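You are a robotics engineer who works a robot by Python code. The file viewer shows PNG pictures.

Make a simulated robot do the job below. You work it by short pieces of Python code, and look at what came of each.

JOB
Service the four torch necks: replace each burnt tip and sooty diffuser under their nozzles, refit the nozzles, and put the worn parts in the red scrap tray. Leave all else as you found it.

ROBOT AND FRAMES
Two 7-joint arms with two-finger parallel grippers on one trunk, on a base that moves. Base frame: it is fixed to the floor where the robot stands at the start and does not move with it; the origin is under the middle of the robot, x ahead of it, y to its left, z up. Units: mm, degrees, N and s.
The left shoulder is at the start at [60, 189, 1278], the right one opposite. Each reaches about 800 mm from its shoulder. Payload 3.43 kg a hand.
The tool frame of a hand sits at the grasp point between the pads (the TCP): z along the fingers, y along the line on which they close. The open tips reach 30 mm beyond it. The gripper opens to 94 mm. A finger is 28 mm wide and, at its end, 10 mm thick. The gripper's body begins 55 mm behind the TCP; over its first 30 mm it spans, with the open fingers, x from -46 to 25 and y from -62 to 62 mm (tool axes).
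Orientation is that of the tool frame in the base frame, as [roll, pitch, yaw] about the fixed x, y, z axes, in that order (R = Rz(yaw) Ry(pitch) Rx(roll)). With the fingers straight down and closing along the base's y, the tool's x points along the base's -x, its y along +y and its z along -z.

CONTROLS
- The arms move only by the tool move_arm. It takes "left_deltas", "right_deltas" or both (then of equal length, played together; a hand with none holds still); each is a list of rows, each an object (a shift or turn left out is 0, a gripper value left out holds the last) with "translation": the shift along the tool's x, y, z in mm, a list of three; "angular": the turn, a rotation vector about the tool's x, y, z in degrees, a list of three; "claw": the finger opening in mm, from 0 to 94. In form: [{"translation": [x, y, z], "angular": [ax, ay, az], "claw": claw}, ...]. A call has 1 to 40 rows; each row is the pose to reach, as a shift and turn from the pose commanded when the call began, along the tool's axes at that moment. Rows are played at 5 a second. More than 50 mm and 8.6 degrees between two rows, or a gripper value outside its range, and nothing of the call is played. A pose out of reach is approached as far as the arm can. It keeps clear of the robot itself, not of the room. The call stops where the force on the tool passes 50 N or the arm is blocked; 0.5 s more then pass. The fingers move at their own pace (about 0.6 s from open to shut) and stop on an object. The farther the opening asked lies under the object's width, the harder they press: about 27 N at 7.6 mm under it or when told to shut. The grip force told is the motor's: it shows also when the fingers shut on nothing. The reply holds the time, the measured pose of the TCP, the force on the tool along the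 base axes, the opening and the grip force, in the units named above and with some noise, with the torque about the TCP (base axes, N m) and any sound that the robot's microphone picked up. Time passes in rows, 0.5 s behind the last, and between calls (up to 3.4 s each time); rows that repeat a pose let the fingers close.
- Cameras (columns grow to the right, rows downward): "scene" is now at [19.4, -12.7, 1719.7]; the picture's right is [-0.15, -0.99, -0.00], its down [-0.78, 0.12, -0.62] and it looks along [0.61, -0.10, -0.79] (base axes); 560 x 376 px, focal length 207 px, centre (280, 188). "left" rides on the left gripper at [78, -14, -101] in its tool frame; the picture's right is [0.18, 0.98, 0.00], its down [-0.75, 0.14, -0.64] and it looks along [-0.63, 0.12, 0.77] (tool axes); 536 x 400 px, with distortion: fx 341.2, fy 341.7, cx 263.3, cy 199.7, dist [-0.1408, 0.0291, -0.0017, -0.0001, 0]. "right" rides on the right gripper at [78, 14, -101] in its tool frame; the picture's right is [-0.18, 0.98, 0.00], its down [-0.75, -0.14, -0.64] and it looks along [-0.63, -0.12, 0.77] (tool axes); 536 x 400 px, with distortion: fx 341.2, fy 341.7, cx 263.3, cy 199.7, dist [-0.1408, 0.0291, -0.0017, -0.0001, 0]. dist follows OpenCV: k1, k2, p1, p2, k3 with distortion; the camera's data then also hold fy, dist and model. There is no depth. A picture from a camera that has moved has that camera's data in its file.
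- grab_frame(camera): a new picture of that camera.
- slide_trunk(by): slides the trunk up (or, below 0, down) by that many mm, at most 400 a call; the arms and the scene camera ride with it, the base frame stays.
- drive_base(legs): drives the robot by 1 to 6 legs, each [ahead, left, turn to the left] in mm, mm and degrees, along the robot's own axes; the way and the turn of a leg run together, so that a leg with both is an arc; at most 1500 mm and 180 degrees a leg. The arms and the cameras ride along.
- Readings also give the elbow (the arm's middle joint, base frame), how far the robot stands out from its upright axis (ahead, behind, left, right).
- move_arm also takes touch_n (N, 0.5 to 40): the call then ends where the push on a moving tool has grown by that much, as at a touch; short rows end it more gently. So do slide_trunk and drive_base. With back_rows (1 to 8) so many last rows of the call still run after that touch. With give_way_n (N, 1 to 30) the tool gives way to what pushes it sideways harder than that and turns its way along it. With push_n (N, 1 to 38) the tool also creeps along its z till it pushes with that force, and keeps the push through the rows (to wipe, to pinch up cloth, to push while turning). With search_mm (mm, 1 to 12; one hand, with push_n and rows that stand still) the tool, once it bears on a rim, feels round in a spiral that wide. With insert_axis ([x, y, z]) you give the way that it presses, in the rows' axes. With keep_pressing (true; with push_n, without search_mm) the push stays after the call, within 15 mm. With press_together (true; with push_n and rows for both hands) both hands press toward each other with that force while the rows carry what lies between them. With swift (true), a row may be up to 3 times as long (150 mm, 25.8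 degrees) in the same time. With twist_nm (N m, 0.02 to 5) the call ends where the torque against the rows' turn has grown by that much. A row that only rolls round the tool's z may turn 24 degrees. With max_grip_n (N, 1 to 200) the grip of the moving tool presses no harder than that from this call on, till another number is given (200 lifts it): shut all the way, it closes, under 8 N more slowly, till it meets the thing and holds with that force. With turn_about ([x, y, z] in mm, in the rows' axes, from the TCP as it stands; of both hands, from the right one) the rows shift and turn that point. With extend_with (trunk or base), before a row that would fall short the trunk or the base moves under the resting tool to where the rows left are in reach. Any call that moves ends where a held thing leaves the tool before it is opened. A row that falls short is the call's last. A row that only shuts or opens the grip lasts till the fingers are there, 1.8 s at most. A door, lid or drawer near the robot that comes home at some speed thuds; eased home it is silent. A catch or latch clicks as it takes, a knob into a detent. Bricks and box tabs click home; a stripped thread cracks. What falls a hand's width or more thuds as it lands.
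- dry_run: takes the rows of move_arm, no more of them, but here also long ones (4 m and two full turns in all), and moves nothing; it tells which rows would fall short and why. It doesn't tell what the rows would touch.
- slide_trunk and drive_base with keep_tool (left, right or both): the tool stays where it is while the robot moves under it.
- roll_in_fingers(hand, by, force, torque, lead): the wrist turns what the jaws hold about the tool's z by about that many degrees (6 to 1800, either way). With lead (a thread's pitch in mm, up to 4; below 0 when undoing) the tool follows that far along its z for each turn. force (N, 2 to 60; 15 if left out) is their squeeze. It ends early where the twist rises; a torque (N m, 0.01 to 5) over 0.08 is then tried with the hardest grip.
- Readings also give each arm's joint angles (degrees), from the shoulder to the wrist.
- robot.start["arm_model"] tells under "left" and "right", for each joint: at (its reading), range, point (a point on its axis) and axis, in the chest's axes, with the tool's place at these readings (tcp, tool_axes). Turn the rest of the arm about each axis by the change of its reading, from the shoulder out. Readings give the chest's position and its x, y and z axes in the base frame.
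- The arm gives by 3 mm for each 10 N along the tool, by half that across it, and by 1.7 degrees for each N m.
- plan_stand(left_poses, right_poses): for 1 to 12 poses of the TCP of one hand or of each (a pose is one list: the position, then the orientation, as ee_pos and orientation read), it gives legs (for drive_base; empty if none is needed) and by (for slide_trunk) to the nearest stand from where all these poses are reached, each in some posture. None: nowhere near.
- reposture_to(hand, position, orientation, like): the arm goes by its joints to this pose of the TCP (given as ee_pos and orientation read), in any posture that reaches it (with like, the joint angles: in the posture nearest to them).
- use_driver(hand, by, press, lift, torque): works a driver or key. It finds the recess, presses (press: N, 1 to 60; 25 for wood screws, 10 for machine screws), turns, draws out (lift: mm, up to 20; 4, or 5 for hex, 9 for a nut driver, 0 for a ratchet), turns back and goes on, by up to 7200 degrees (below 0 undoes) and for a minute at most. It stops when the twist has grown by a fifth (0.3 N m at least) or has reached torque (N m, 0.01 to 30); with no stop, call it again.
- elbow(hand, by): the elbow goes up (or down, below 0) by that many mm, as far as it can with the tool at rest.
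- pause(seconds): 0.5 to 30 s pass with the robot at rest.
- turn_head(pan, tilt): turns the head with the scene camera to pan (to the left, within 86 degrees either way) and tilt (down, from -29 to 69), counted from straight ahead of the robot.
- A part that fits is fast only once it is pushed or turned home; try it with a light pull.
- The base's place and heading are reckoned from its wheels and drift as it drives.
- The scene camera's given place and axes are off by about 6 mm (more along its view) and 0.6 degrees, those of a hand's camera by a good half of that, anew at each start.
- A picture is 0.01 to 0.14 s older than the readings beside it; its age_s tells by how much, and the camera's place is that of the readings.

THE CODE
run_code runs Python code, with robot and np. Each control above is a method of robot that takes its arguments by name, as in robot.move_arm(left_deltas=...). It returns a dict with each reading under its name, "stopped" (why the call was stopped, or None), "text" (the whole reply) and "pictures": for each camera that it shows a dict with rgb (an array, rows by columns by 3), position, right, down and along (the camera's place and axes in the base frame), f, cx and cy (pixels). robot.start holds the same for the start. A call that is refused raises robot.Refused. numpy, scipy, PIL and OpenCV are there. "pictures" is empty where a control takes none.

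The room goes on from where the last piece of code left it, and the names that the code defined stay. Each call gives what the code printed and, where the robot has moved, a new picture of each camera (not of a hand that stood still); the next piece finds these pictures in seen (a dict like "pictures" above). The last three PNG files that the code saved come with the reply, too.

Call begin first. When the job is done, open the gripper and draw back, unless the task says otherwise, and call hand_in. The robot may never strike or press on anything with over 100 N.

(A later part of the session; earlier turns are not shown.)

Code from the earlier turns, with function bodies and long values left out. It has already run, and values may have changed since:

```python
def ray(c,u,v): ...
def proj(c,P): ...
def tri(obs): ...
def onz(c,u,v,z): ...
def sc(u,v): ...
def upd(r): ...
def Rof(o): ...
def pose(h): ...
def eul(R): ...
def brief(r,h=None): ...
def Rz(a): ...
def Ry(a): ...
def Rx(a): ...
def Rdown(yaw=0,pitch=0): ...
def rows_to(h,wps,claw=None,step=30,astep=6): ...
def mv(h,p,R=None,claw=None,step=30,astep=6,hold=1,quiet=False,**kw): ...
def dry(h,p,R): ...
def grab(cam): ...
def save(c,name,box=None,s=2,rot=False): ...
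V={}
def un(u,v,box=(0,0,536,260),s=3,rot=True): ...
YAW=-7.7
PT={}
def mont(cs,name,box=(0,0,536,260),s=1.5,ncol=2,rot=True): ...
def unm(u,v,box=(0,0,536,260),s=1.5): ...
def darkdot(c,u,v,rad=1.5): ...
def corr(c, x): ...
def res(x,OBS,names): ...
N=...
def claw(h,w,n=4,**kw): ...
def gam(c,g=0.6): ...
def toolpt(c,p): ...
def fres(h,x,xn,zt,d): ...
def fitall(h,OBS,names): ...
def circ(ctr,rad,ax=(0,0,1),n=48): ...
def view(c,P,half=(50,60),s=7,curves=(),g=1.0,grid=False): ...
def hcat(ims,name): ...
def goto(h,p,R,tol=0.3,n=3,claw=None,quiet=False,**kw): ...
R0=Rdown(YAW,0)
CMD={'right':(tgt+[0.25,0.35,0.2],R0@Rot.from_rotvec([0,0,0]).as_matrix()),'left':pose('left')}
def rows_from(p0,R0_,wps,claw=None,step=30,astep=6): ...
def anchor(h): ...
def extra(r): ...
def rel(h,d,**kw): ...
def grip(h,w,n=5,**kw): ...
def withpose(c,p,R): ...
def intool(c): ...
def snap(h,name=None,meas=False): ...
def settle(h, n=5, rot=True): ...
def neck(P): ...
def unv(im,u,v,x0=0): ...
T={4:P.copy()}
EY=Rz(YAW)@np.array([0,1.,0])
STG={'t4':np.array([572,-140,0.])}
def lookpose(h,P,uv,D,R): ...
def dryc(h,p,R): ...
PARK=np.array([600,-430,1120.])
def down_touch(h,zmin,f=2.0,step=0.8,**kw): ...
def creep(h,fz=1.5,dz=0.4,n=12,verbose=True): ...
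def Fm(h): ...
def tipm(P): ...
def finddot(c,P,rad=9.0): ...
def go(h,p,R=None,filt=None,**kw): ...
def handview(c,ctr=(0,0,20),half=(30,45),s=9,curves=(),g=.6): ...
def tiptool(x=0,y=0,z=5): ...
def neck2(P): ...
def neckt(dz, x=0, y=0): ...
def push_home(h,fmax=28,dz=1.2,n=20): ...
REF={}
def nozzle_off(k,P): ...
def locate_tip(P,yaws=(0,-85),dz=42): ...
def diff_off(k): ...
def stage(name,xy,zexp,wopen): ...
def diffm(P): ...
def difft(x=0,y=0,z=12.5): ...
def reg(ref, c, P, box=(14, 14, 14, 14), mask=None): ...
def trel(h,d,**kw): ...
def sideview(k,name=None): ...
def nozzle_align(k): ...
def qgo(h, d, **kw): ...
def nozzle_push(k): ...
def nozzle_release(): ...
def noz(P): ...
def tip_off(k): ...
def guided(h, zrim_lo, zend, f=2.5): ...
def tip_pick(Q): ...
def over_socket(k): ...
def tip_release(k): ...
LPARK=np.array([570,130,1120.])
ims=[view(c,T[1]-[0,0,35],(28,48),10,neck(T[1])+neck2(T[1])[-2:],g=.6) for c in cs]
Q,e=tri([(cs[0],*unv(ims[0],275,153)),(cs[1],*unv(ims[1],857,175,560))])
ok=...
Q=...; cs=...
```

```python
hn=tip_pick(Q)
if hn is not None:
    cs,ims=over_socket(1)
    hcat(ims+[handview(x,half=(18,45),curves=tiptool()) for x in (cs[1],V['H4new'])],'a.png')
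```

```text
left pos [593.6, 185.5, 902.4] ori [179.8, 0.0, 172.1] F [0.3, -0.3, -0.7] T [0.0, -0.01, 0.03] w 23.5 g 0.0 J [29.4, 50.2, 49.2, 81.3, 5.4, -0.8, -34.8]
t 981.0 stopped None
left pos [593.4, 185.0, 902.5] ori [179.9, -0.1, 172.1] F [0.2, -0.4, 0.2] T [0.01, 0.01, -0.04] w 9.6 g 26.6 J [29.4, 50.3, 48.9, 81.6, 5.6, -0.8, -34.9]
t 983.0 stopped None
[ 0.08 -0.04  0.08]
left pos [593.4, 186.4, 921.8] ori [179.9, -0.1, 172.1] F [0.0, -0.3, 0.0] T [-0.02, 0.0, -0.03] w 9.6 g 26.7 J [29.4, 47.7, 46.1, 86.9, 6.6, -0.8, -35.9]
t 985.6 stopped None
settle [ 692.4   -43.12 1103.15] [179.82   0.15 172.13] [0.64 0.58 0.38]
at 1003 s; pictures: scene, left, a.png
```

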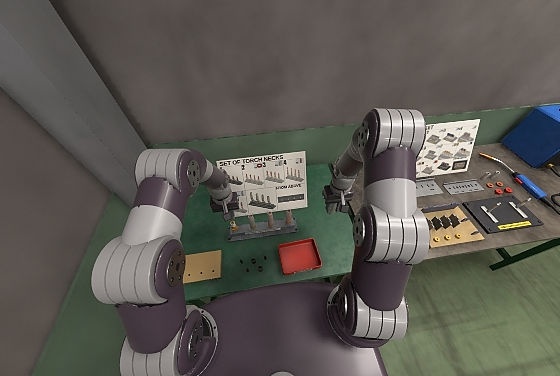

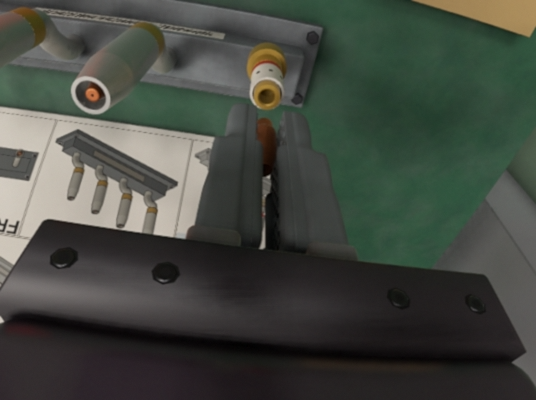

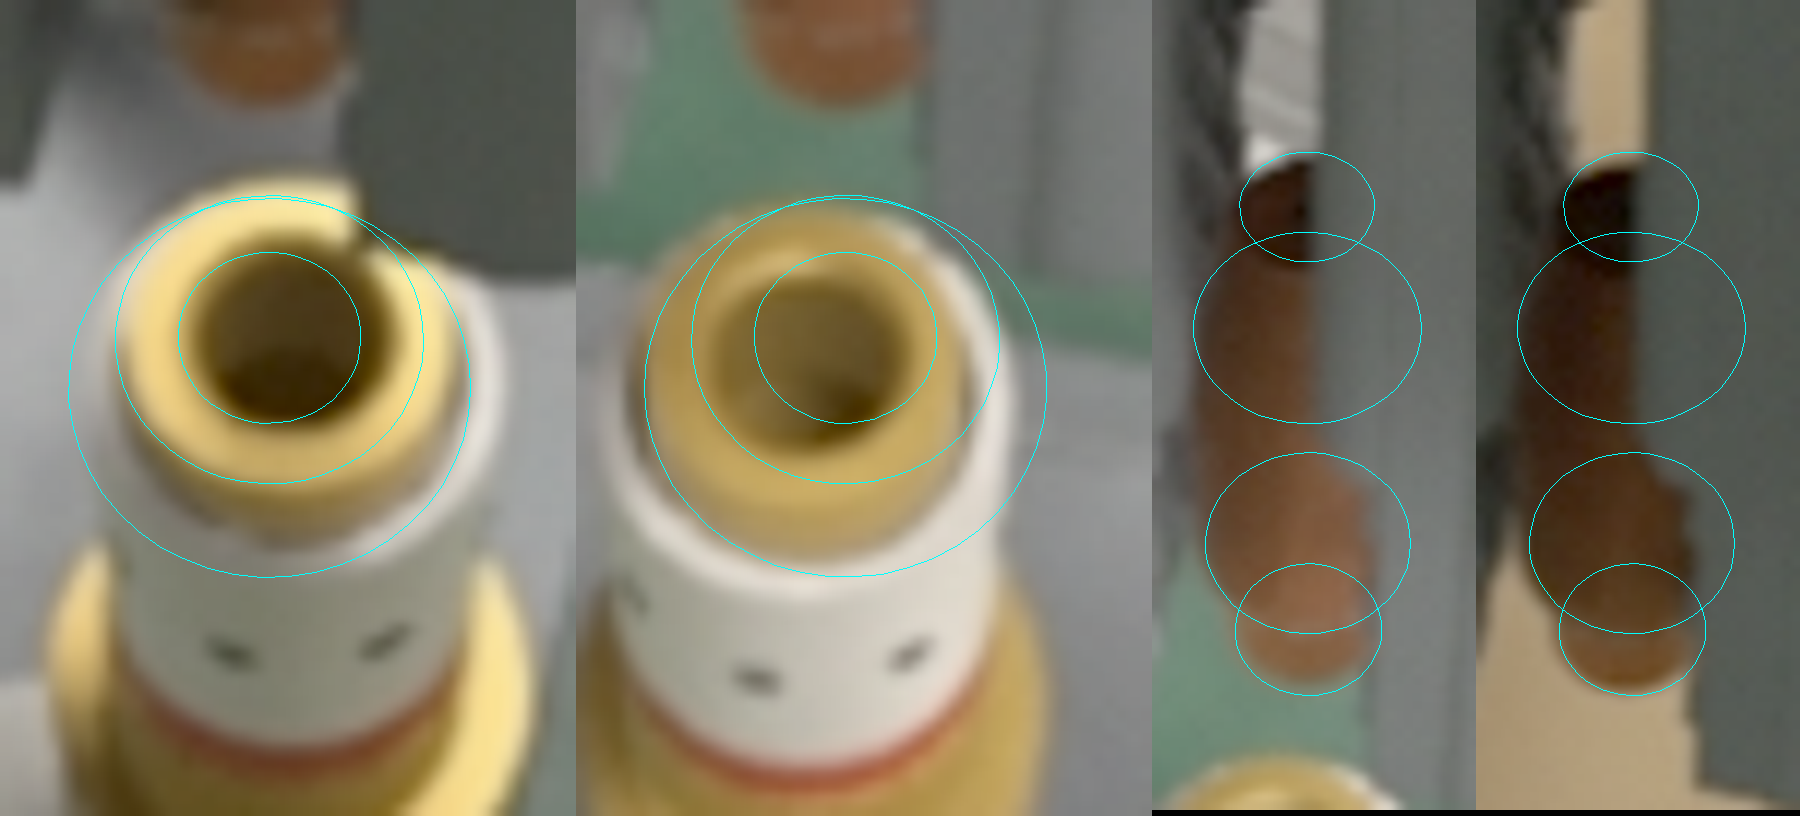

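```python
Hs,e=tri([(cs[0],*unv(ims[0],292,334)),(cs[1],*unv(ims[1],809,362,576))]); print(Hs,e,T[1])
p=Hs.copy()
go('left',[p[0],p[1],1082],R0,filt=False,quiet=True)
go('left',[p[0],p[1],1060],R0,step=4,touch_n=3,filt=False)
a=snap('left')
ok=guided('left',1049,1040,f=3); print(ok,CMD['left'][0])
b=snap('left'); print(Fm('left'))
hcat([handview(x,(0,0,35),(30,50),8) for x in (a,b,REF['t',1,0])],'a.png')
```

```text
[ 703.77  -40.91 1014.41] [0.6, 0.6] [ 705.33  -41.99 1040.4 ]
left pos [704.4, -40.8, 1060.7] ori [-179.9, 0.1, 172.1] F [-0.4, -0.5, 0.3] T [0.01, 0.06, -0.03] w 9.6 g 26.8 J [-8.1, 33.9, 36.1, 81.2, 0.2, 28.6, 8.1]
t 1005.0 stopped None
left pos [704.0, -40.5, 1046.3] ori [-179.9, 0.0, 172.1] F [-0.5, 1.4, -0.5] T [-0.02, 0.03, -0.01] w 9.6 g 27.5 J [-8.2, 35.8, 36.5, 80.2, 0.1, 27.4, 8.2]
t 1010.5 stopped stopped in row 22 (left hand): the force on the tool changed by as much as was asked; the commanded pose now lies on the row's line, as far along as the tool got
  >> ["stopped in row 22 (left hand): the force on the tool changed by as much as was asked; the commanded pose now lies on the row's line, as far along as the tool got"]
True [ 703.77  -40.91 1046.3 ]
[-0.38  0.51 -0.39]
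at 1011 s; pictures: scene, left, a.png
```

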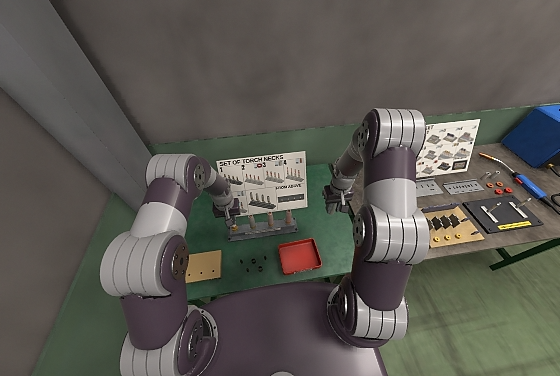

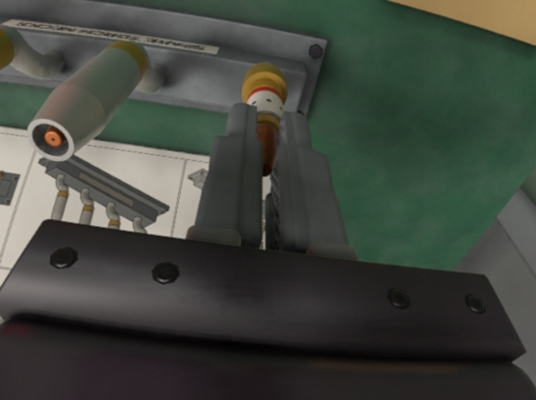

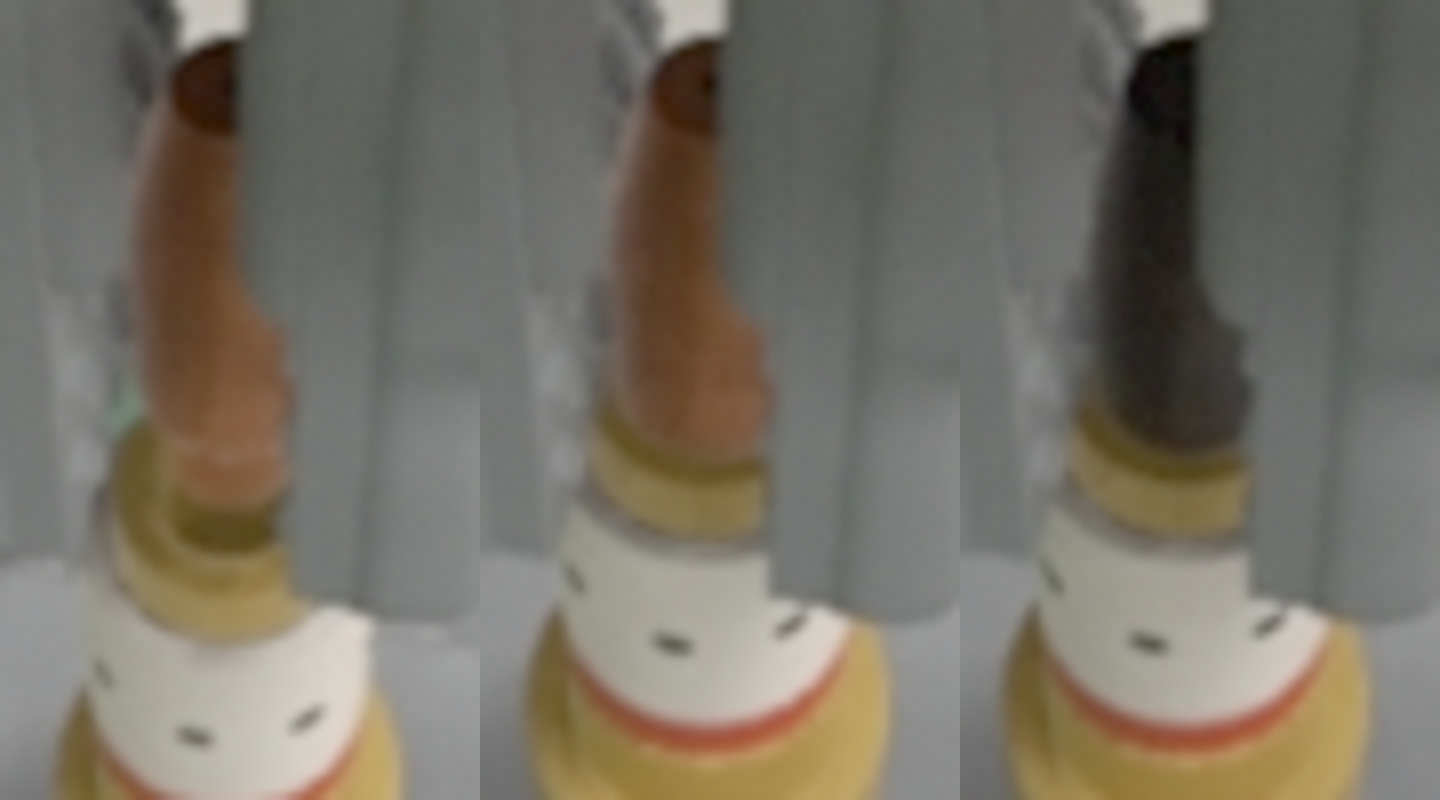

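```python
tip_release(1)
c=sideview(1,'L1c')
hcat([view(c,T[1]-[0,0,35],(35,70),7,g=.8),view(V['L3c'],T[3]-[0,0,35],(35,70),7,g=.8)],'a.png')
go('left',LPARK,R0)
a,b=nozzle_align(1)
hcat([handview(x,(0,0,60),(40,55),7,g=.8) for x in (b,REF[1,48])],'b.png')
```

```text
1045.8 [704.1, -40.4, 1046.2] [-0.8  1.4  1.2] [0.02, 0.03, 0.01]
1045.3 [704.1, -40.4, 1046.1] [-0.5 -0.8  1.1] [0.03, 0.03, 0.02]
1044.8 [703.7, -40.2, 1046.0] [1.3 1.5 4.3] [0.07, -0.03, -0.02]
1044.3 [703.6, -40.4, 1045.8] [1.1 0.5 3.9] [0.04, 0.03, -0.01]
1043.8 [702.7, -40.3, 1045.2] [0.9 1.  3.1] [0.06, -0.01, -0.02]
1043.3 [702.9, -40.1, 1045.0] [-1.1 -1.2  5.1] [-0.04, 0.03, 0.0]
[-0.56 -1.03  2.41]
left pos [704.1, -40.4, 1044.4] ori [-179.9, 0.0, 172.2] F [-0.1, 0.4, 0.5] T [0.02, -0.01, -0.05] w 24.6 g 0.1 J [-8.1, 36.1, 36.5, 80.0, 0.2, 27.2, 8.1]
t 1019.7 stopped None
left pos [703.7, -39.2, 1090.6] ori [-179.9, 0.0, 172.2] F [0.1, 0.6, 0.4] T [0.03, 0.03, -0.01] w 24.6 g 0.1 J [-8.0, 29.6, 34.8, 83.5, 0.2, 31.9, 8.0]
t 1022.1 stopped None
  >> ['left hand out of reach, approached as far as the arm can: row 5 (row 5: joint 3 at its end (1 is at the shoulder); short by 3.0 mm and 2.0 degrees)']
  >> ["left hand out of reach, approached as far as the arm can: row 4 (row 4: the arm can't take that pose from this posture; short by 9.0 mm and 4.0 degrees)"]
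  !! off command by [  5.05  -0.43 -16.6 ]
left pos [572.9, 129.9, 1091.3] ori [-180.0, 7.5, 172.3] F [-0.5, 0.2, 0.2] T [0.04, 0.0, -0.01] w 94.3 g 0.1 J [22.3, 17.2, 27.6, 129.5, -65.4, -3.3, 43.6]
t 1029.3 stopped None
  !! off command by [  1.45  -0.05 -14.35]
settle [ 704.53  -41.08 1123.2 ] [-179.9     0.05  172.15] [0.19 0.13 0.1 ]
right pos [703.0, -41.3, 1097.6] ori [-179.9, 0.1, 172.1] F [0.5, -1.0, -0.9] T [-0.02, -0.01, -0.02] w 24.5 g 26.9 J [-38.0, 62.8, -8.6, 77.8, -0.1, 47.8, 37.9]
t 1038.6 stopped None
reg px [ 0.88 -0.25] score 0.997 tool shift [0.05 0.57 0.  ]
right pos [704.3, -40.7, 1065.6] ori [-179.9, 0.1, 172.1] F [-0.2, 0.6, -1.1] T [-0.02, -0.01, 0.01] w 24.5 g 26.8 J [-38.0, 66.2, -7.3, 75.9, -0.1, 44.9, 37.9]
t 1042.6 stopped None
reg px [ 0.38 -2.  ] score 0.994 tool shift [1.05 0.44 0.  ]
reg px [0. 0.] score 0.999 tool shift [0. 0. 0.]
at 1045 s; pictures: scene, right, left, a.png, b.png
```

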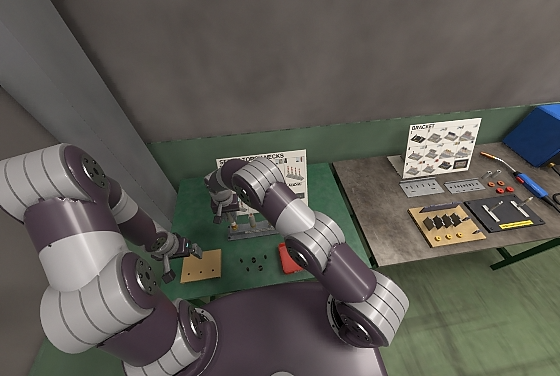

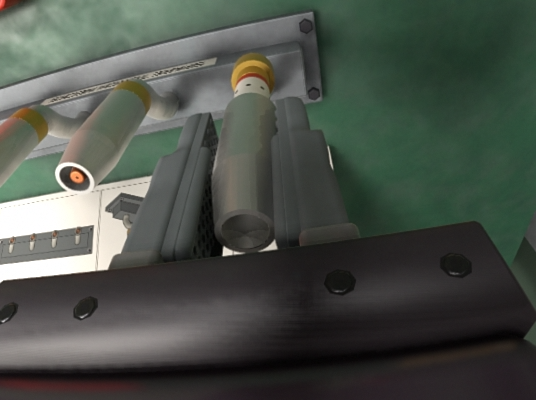

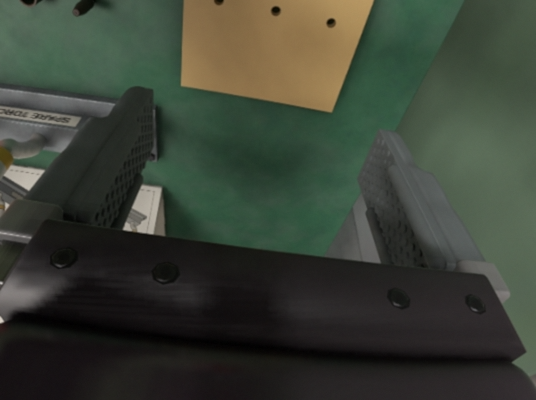

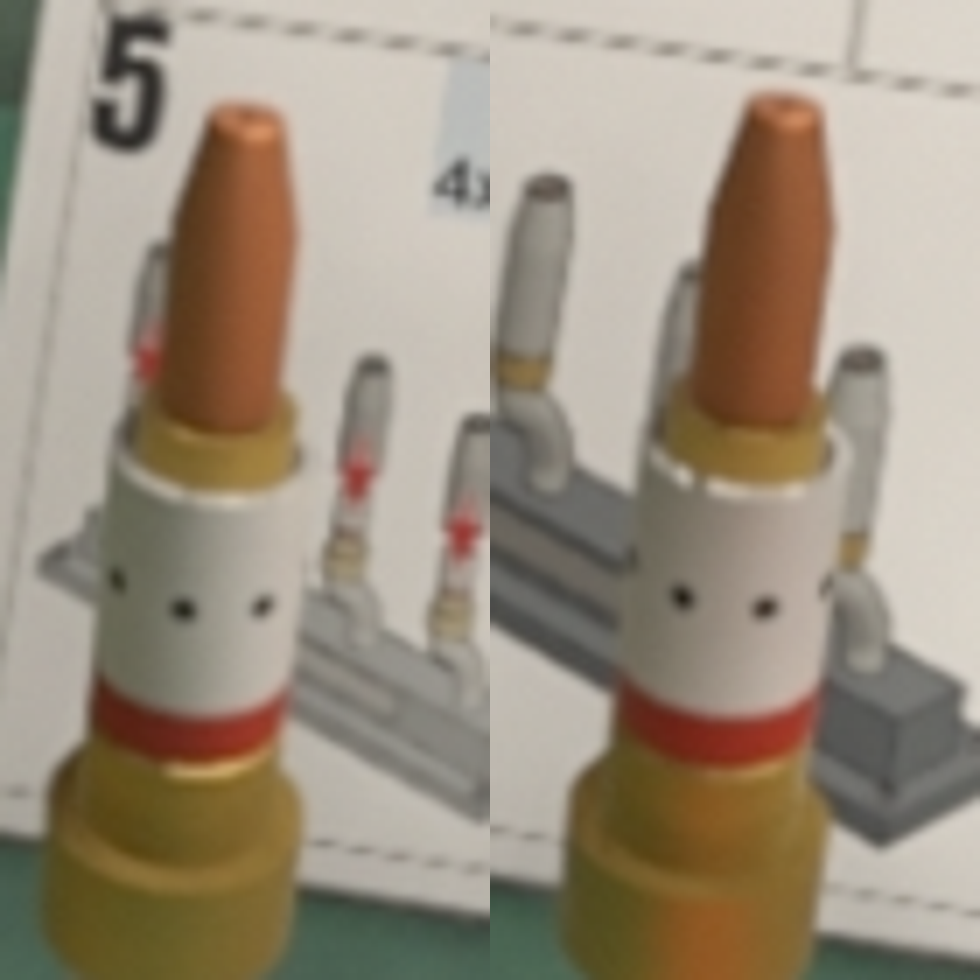

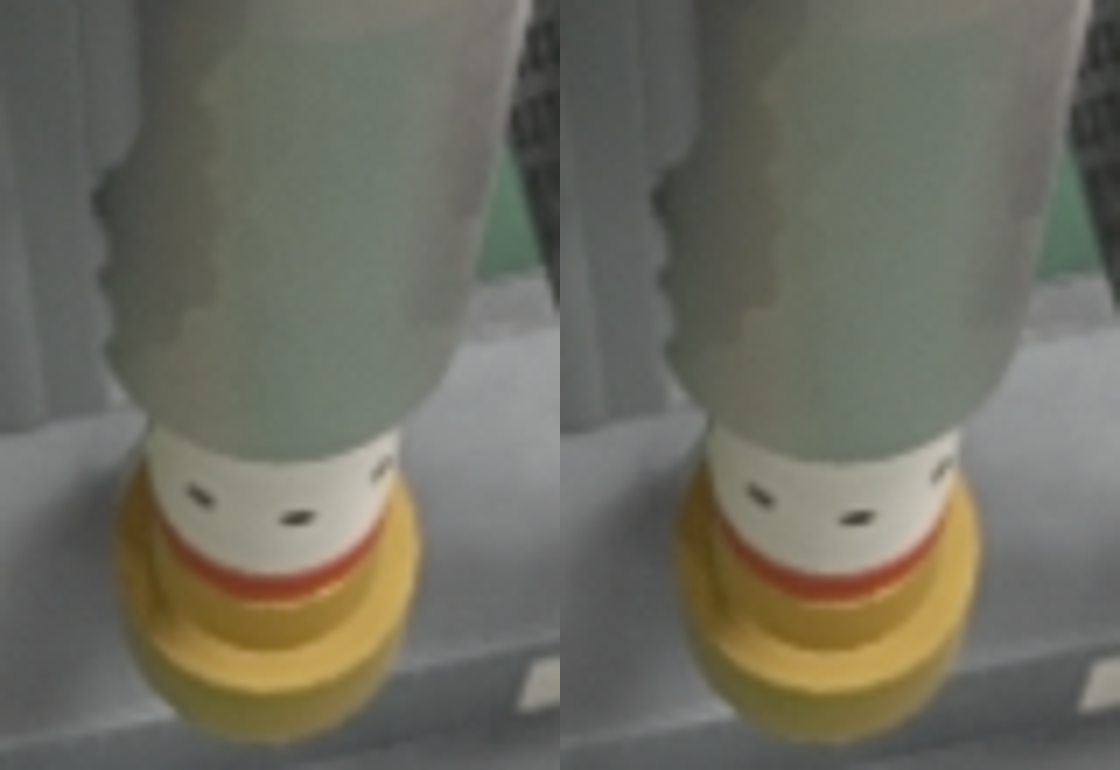

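```python
anchor('left')
ok=nozzle_push(1); print(ok)
b=snap('right')
hcat([handview(x,(0,0,15),(50,95),5,g=.8) for x in (b,REF[1,0])],'a.png')
```

```text
right pos [703.4, -40.5, 1057.2] ori [-179.8, 0.1, 172.1] F [-0.3, 0.0, 1.0] T [0.02, -0.03, 0.02] w 24.5 g 27.4 J [-38.2, 67.3, -6.9, 75.1, -0.2, 44.3, 38.2]
t 1047.6 stopped stopped in row 13 (right hand): the force on the tool changed by as much as was asked; the commanded pose now lies on the row's line, as far along as the tool got
  >> ["stopped in row 13 (right hand): the force on the tool changed by as much as was asked; the commanded pose now lies on the row's line, as far along as the tool got"]
[ 703.03  -39.54 1057.2 ] [-0.06 -0.1   0.85]
False
at 1049 s; pictures: scene, right, a.png
```

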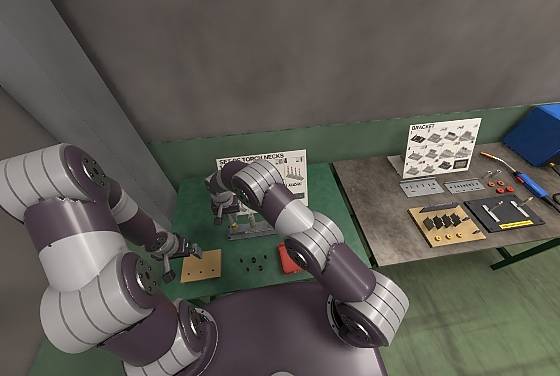

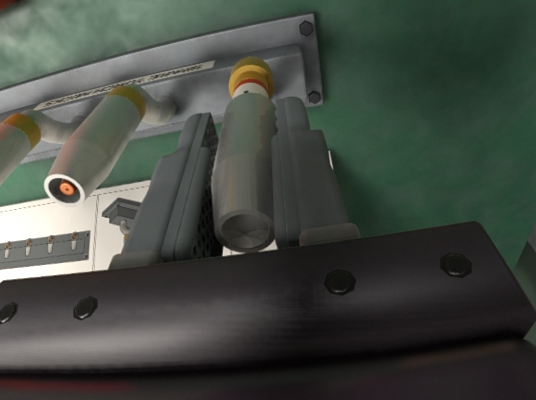

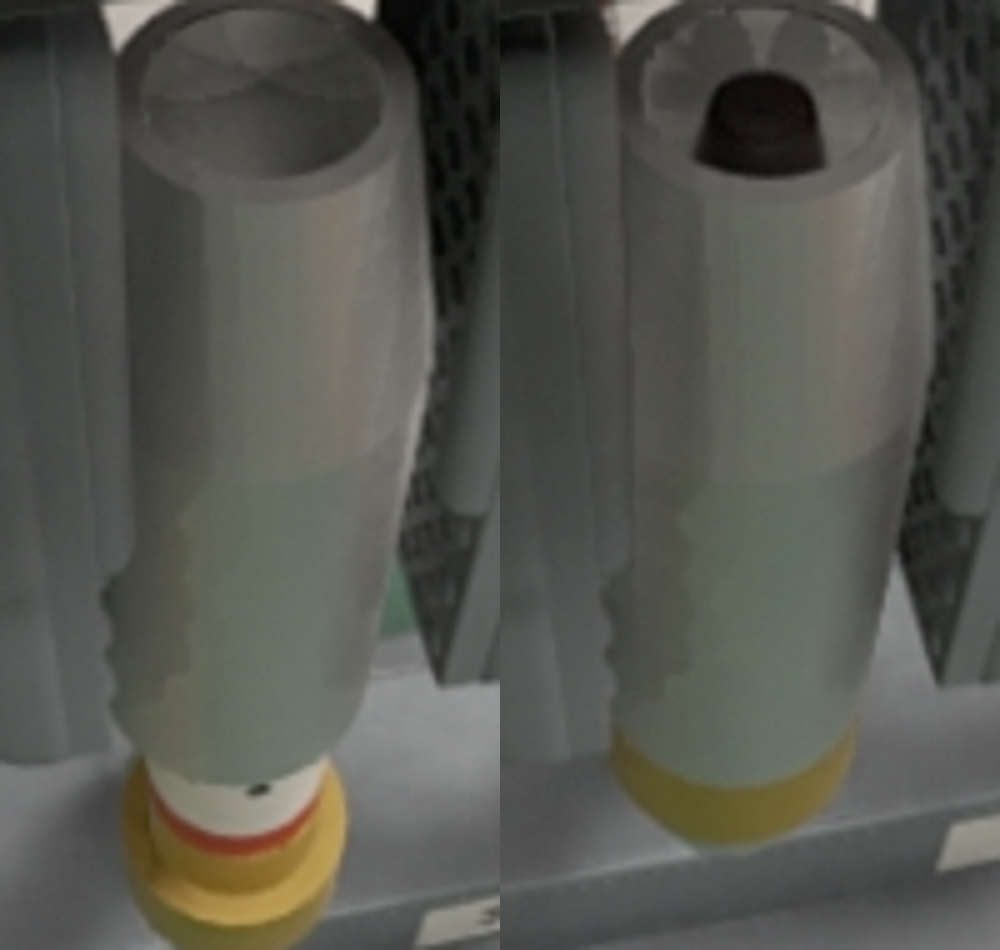

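```python
q=reg(REF[1,48],b,np.array([10,0,96.]),(18,18,13,8)); q=reg(REF[1,30],b,np.array([10,0,78.]),(18,18,13,6))
creep('right',fz=2.2,dz=0.4,n=6)
Ts=[];Fs=[]
for i in range(10):
    r=upd(robot.pause(seconds=0.5)); Ts.append(r['right_wrist_torque']); Fs.append(Fm('right'))
print(np.mean(Fs,0),np.mean(Ts,0)*1000)
c=snap('right')
hcat([handview(x,(0,0,65),(32,40),9,g=.8) for x in (REF[1,48],c,REF[1,30])],'a.png')
```

```text
reg px [-2.12  4.62] score 0.981 tool shift [-2.32 -1.71  0.  ]
reg px [-2.   -6.12] score 0.962 tool shift [ 3.3  -0.31  0.  ]
1056.8 [703.4, -40.4, 1057.2] [ 0.  -0.8  0.7] [-0.01, 0.01, -0.02]
1056.4 [703.2, -40.8, 1057.1] [0.1 1.9 1.9] [0.02, -0.05, -0.02]
1056.0 [703.1, -40.9, 1057.1] [0.4 1.2 1.6] [0.01, -0.01, 0.01]
1055.6 [702.5, -39.8, 1055.4] [-0.1 -0.2 -1. ] [-0.02, 0.02, -0.03]
1055.2 [702.5, -39.7, 1055.1] [ 0.3 -1.1 -0.7] [-0.04, -0.03, -0.03]
1054.8 [705.1, -39.4, 1054.2] [-0.2 -0.2 -0.2] [-0.06, -0.05, -0.02]
[ 0.2  -0.8  -0.81] [-27. -20.   2.]
at 1061 s; pictures: scene, a.png
```

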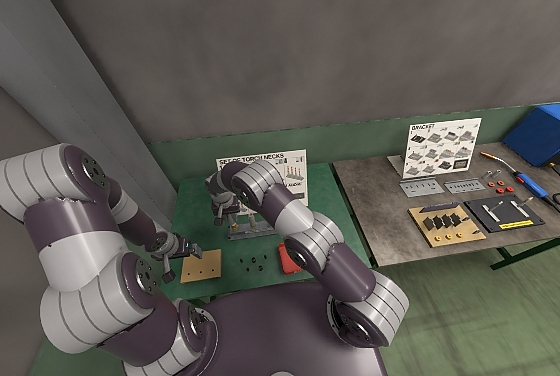

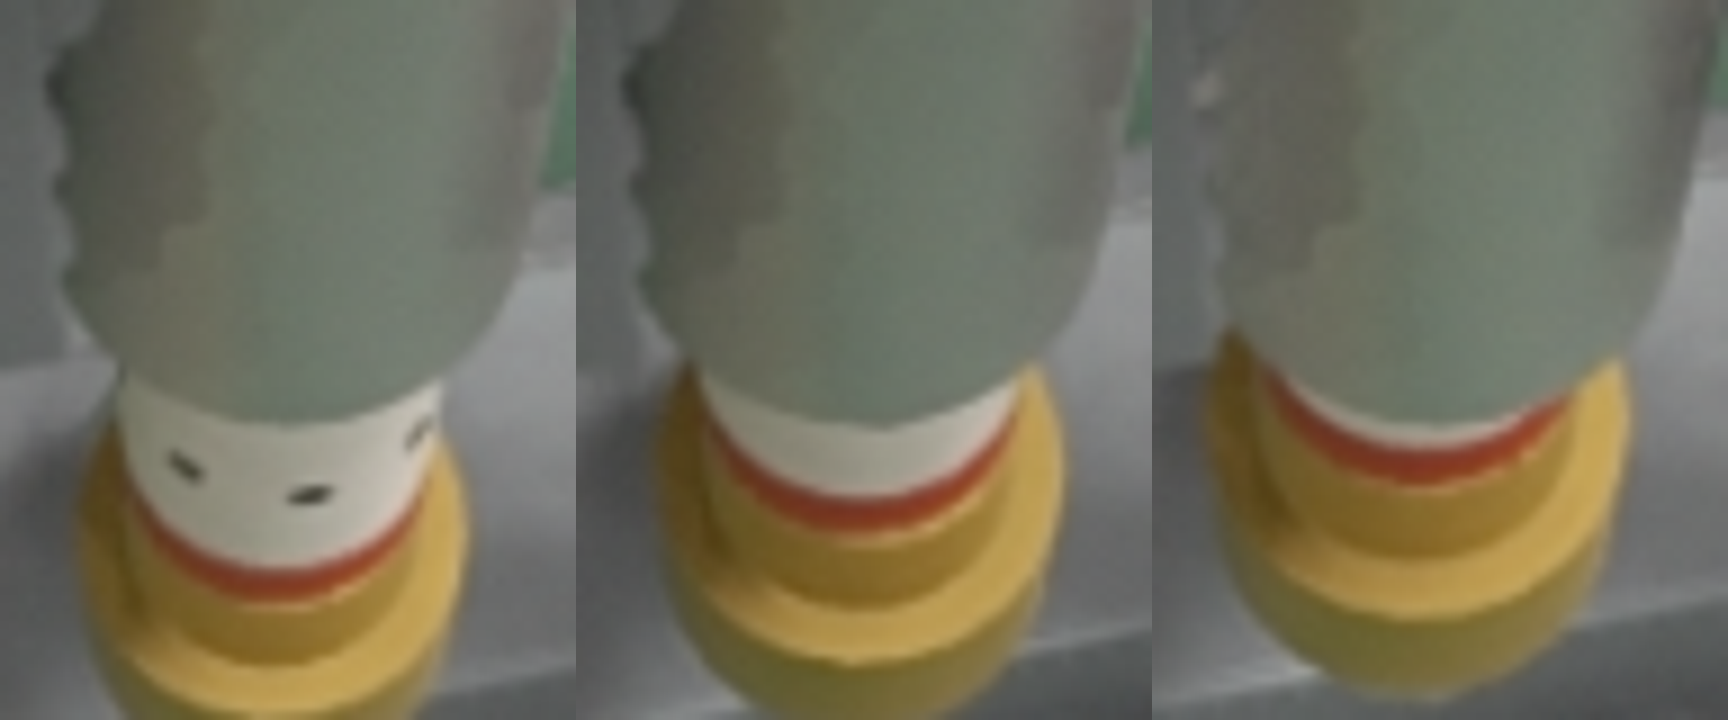

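```python
trel('right',[0,-0.7,0],quiet=True,hold=3)
ok=nozzle_push(1); print(ok)
b=snap('right')
hcat([handview(x,(0,0,15),(50,95),5,g=.8) for x in (b,REF[1,0])],'a.png')
```

```text
right pos [703.0, -40.7, 1030.2] ori [-179.9, 0.1, 172.2] F [0.3, 0.7, -2.3] T [-0.02, 0.02, -0.03] w 24.5 g 26.9 J [-38.1, 70.2, -5.8, 73.5, -0.1, 41.9, 38.1]
t 1067.1 stopped None
[ 702.94  -40.24 1030.  ] [ 0.12 -0.17 -1.05]
1028.8 1028.0 [ 0.08 -0.38 -1.38]
1027.6 1027.2 [1.58 0.01 0.25]
1026.4 1025.1 [1.45 1.81 1.  ]
1025.2 1024.9 [2.62 1.22 2.58]
1024.0 1024.8 [ 2.36 -0.25  4.08]
1022.8 1023.5 [2.96 0.51 3.62]
1021.6 1023.3 [ 2.41 -1.29  4.34]
1020.4 1024.3 [ 1.73 -1.79  6.1 ]
1019.2 1023.8 [ 1.31 -2.06  8.  ]
1018.0 1021.1 [-0.75 -1.23 10.56]
1016.8 1020.6 [ 0.6  -2.31 12.4 ]
1015.6 1020.8 [-1.13 -1.41 13.43]
1014.4 1018.6 [-1.03 -1.04 10.32]
  >> heard: snap
1013.2 1015.8 [ 0.67 -2.27 11.15]
1012.0 1015.8 [ 0.7  -2.54 13.96]
1010.8 1015.8 [ 0.63 -2.45 15.84]
True
at 1084 s; pictures: scene, right, a.png
```

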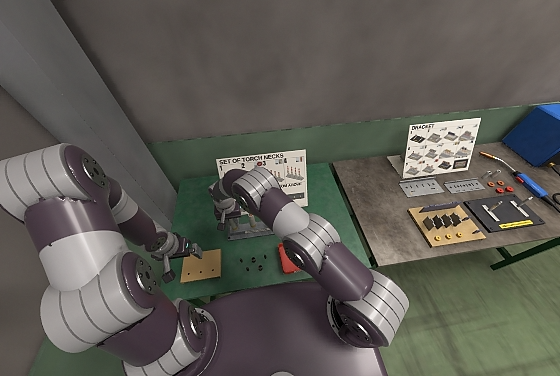

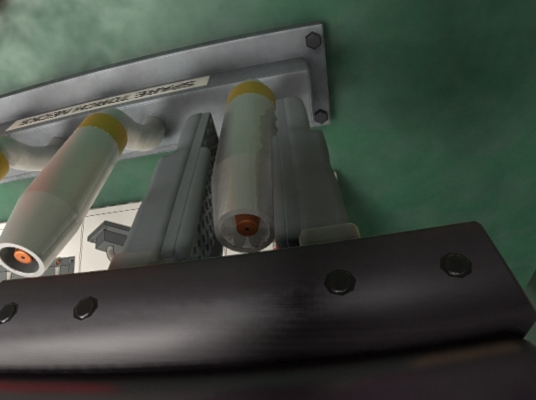

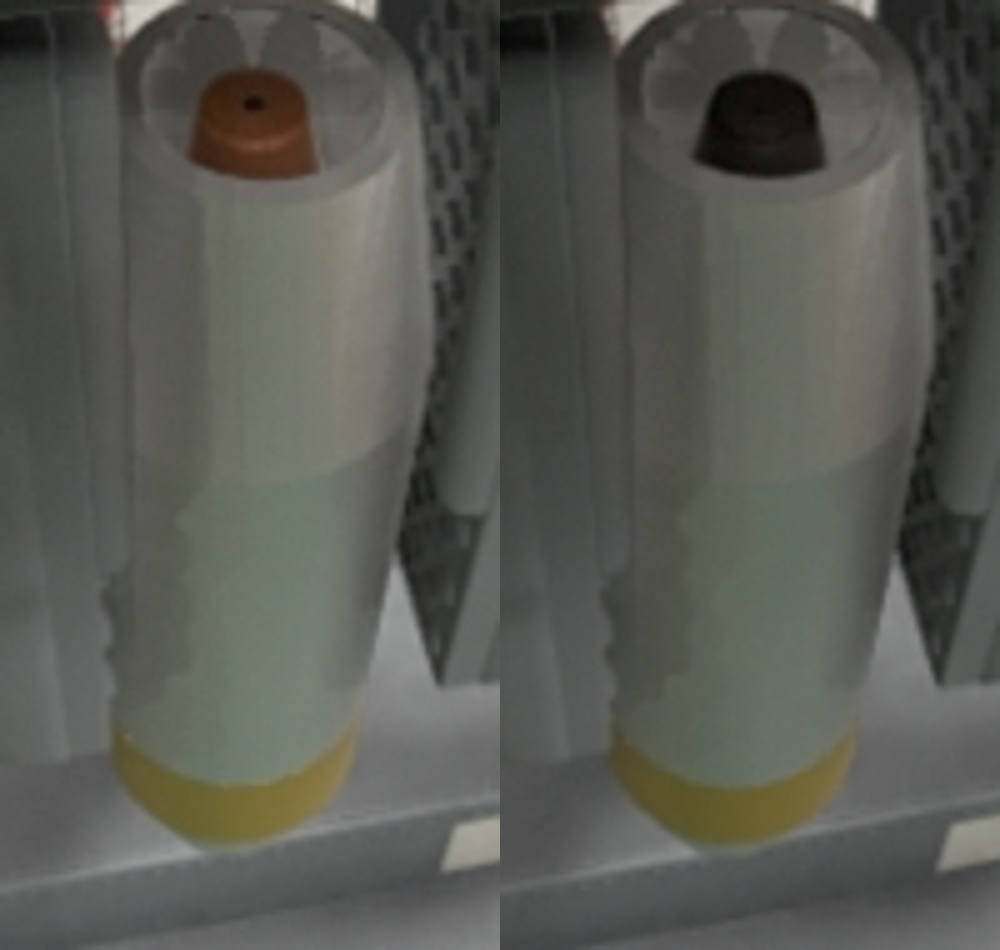

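```python
nozzle_release()
go('right',CMD['right'][0]+[-40,-20,30],R0)
go('right',[590,-470,1130],R0,claw=94)
r=upd(robot.reposture_to(hand='left',position=[580,130,1115],orientation=[180,0,172.3],like=[19,22,18,127,0,12,-19])); brief(r,'left'); print(extra(r))
anchor('left'); settle('left',3)
go('left',[540,-150,1090],R0,claw=94)
go('left',[530,-190,1030],R0)
c=snap('left','tray0')
save(c,'a.png',box=(0,0,536,260),s=3,rot=True)
```

```text
[0.22 0.26 2.78]
[ 702.96  -40.27 1017.1 ] [ 2.79 -1.31 -0.11]
[ 702.96  -40.27 1017.9 ] [ 3.71 -1.7   0.04]
[ 702.96  -40.27 1018.7 ] [ 3.69 -1.01 -2.14]
[ 702.96  -40.27 1019.5 ] [ 4.09 -0.95 -4.38]
[ 4.06 -1.17 -2.07]
right pos [703.8, -40.3, 1015.7] ori [180.0, 0.2, 172.7] F [0.1, -0.3, 0.5] T [-0.02, -0.03, -0.01] w 45.8 g 0.0 J [-38.1, 71.8, -5.3, 72.1, -0.2, 41.2, 37.5]
t 1092.7 stopped None
right pos [703.6, -40.5, 1090.3] ori [180.0, 0.2, 172.7] F [-0.6, 0.1, -0.1] T [0.01, 0.02, 0.0] w 45.8 g 0.1 J [-38.2, 62.8, -6.5, 76.4, -0.1, 47.1, 37.6]
t 1094.3 stopped None
right pos [661.1, -61.1, 1120.8] ori [180.0, 0.3, 172.5] F [-1.4, 0.3, -0.7] T [-0.01, 0.01, -0.02] w 45.8 g 0.1 J [-38.5, 50.8, -3.6, 91.1, -0.2, 41.5, 37.9]
t 1095.6 stopped None
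right pos [590.5, -470.7, 1128.1] ori [-180.0, 0.0, 172.7] F [-0.2, 0.5, 0.8] T [0.01, 0.01, -0.03] w 94.0 g 0.1 J [19.0, 33.5, 5.9, 112.1, -0.1, 28.3, -19.6]
t 1099.8 stopped None
left pos [580.3, 129.1, 1116.1] ori [180.0, -0.1, 172.0] F [-0.7, -0.1, 0.1] T [0.0, 0.01, -0.02] w 94.3 g 0.0 J [19.6, 20.7, 16.6, 129.1, -0.3, 13.5, -19.2]
t 1101.5 stopped None
[]
settle [ 580.6   130.5  1114.07] [179.9   -0.17 172.3 ] [0.78 0.14 0.34]
left pos [539.8, -150.9, 1090.0] ori [179.8, -0.2, 172.2] F [0.5, -0.6, 0.3] T [-0.01, 0.0, 0.0] w 94.3 g 0.1 J [-36.3, 28.6, 17.7, 118.0, -0.2, 15.9, 36.7]
t 1107.7 stopped None
left pos [529.4, -192.6, 1030.3] ori [-179.8, 0.1, 172.3] F [0.4, -0.5, 0.1] T [0.01, -0.02, 0.0] w 94.3 g 0.0 J [-42.2, 39.8, 19.8, 109.0, 0.2, 11.2, 42.2]
t 1109.0 stopped None
at 1109 s; pictures: scene, right, left, a.png
```

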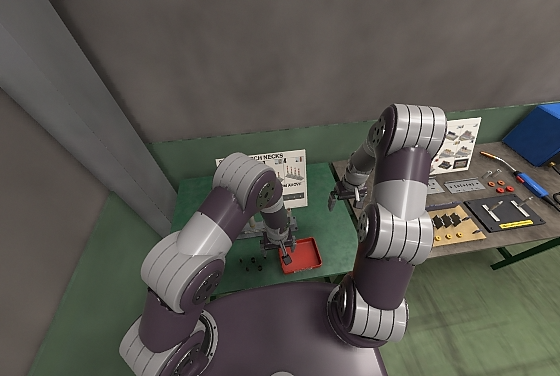

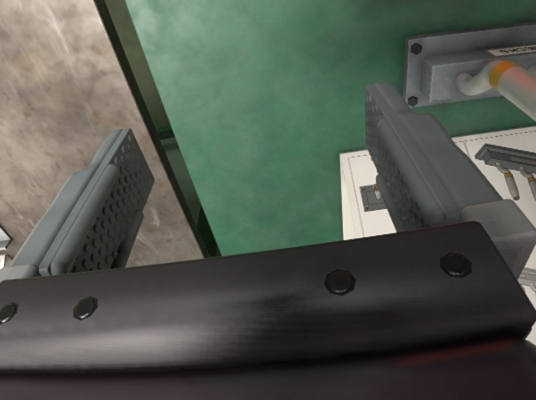

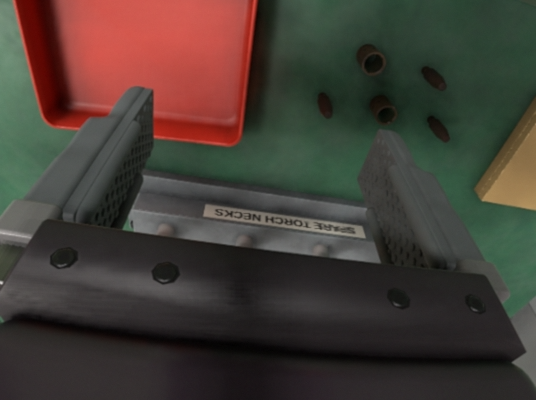

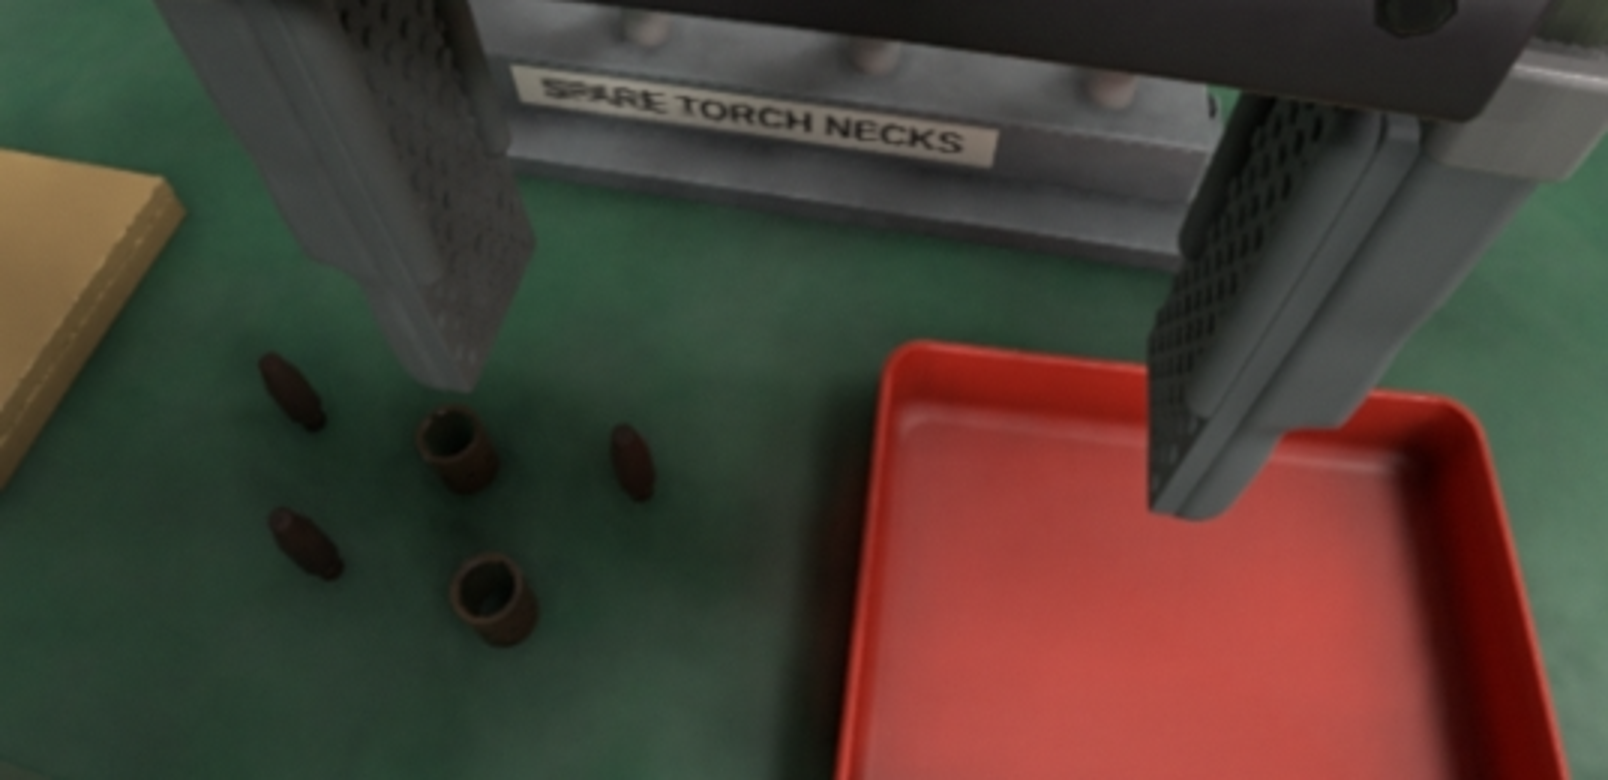

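```python
for n,uv,z in (('t2',(273,364),886),('t1',(281,520),886),('t4',(624,435),886),('d3',(448,434),871.5),('d2',(488,586),871.5)):
    print(n,onz(V['tray0'],*un(*uv),z),STG[n])
go('left',[500,-275,1060],R0)
c=snap('left','tray1'); save(c,'a.png',box=(0,0,536,260),s=3,rot=True)
```

```text
t2 [586.13 -34.45 886.  ] [586.  -36.  891.6]
t1 [541.74 -53.95 886.  ] [542.  -56.  892.2]
t4 [ 572.47 -138.52  886.  ] [ 572.26 -140.14  890.9 ]
d3 [576.06 -85.37 871.5 ] [579.  -88.  883.6]
d2 [ 534.87 -107.1   871.5 ] [ 535.  -110.   883.8]
left pos [498.2, -273.4, 1059.3] ori [-179.8, 0.1, 172.3] F [-0.4, 0.3, -0.2] T [0.01, -0.01, 0.01] w 94.3 g 0.1 J [-53.3, 41.3, 14.6, 100.9, -0.1, 22.9, 53.6]
t 1110.9 stopped None
at 1111 s; pictures: scene, left, a.png
```

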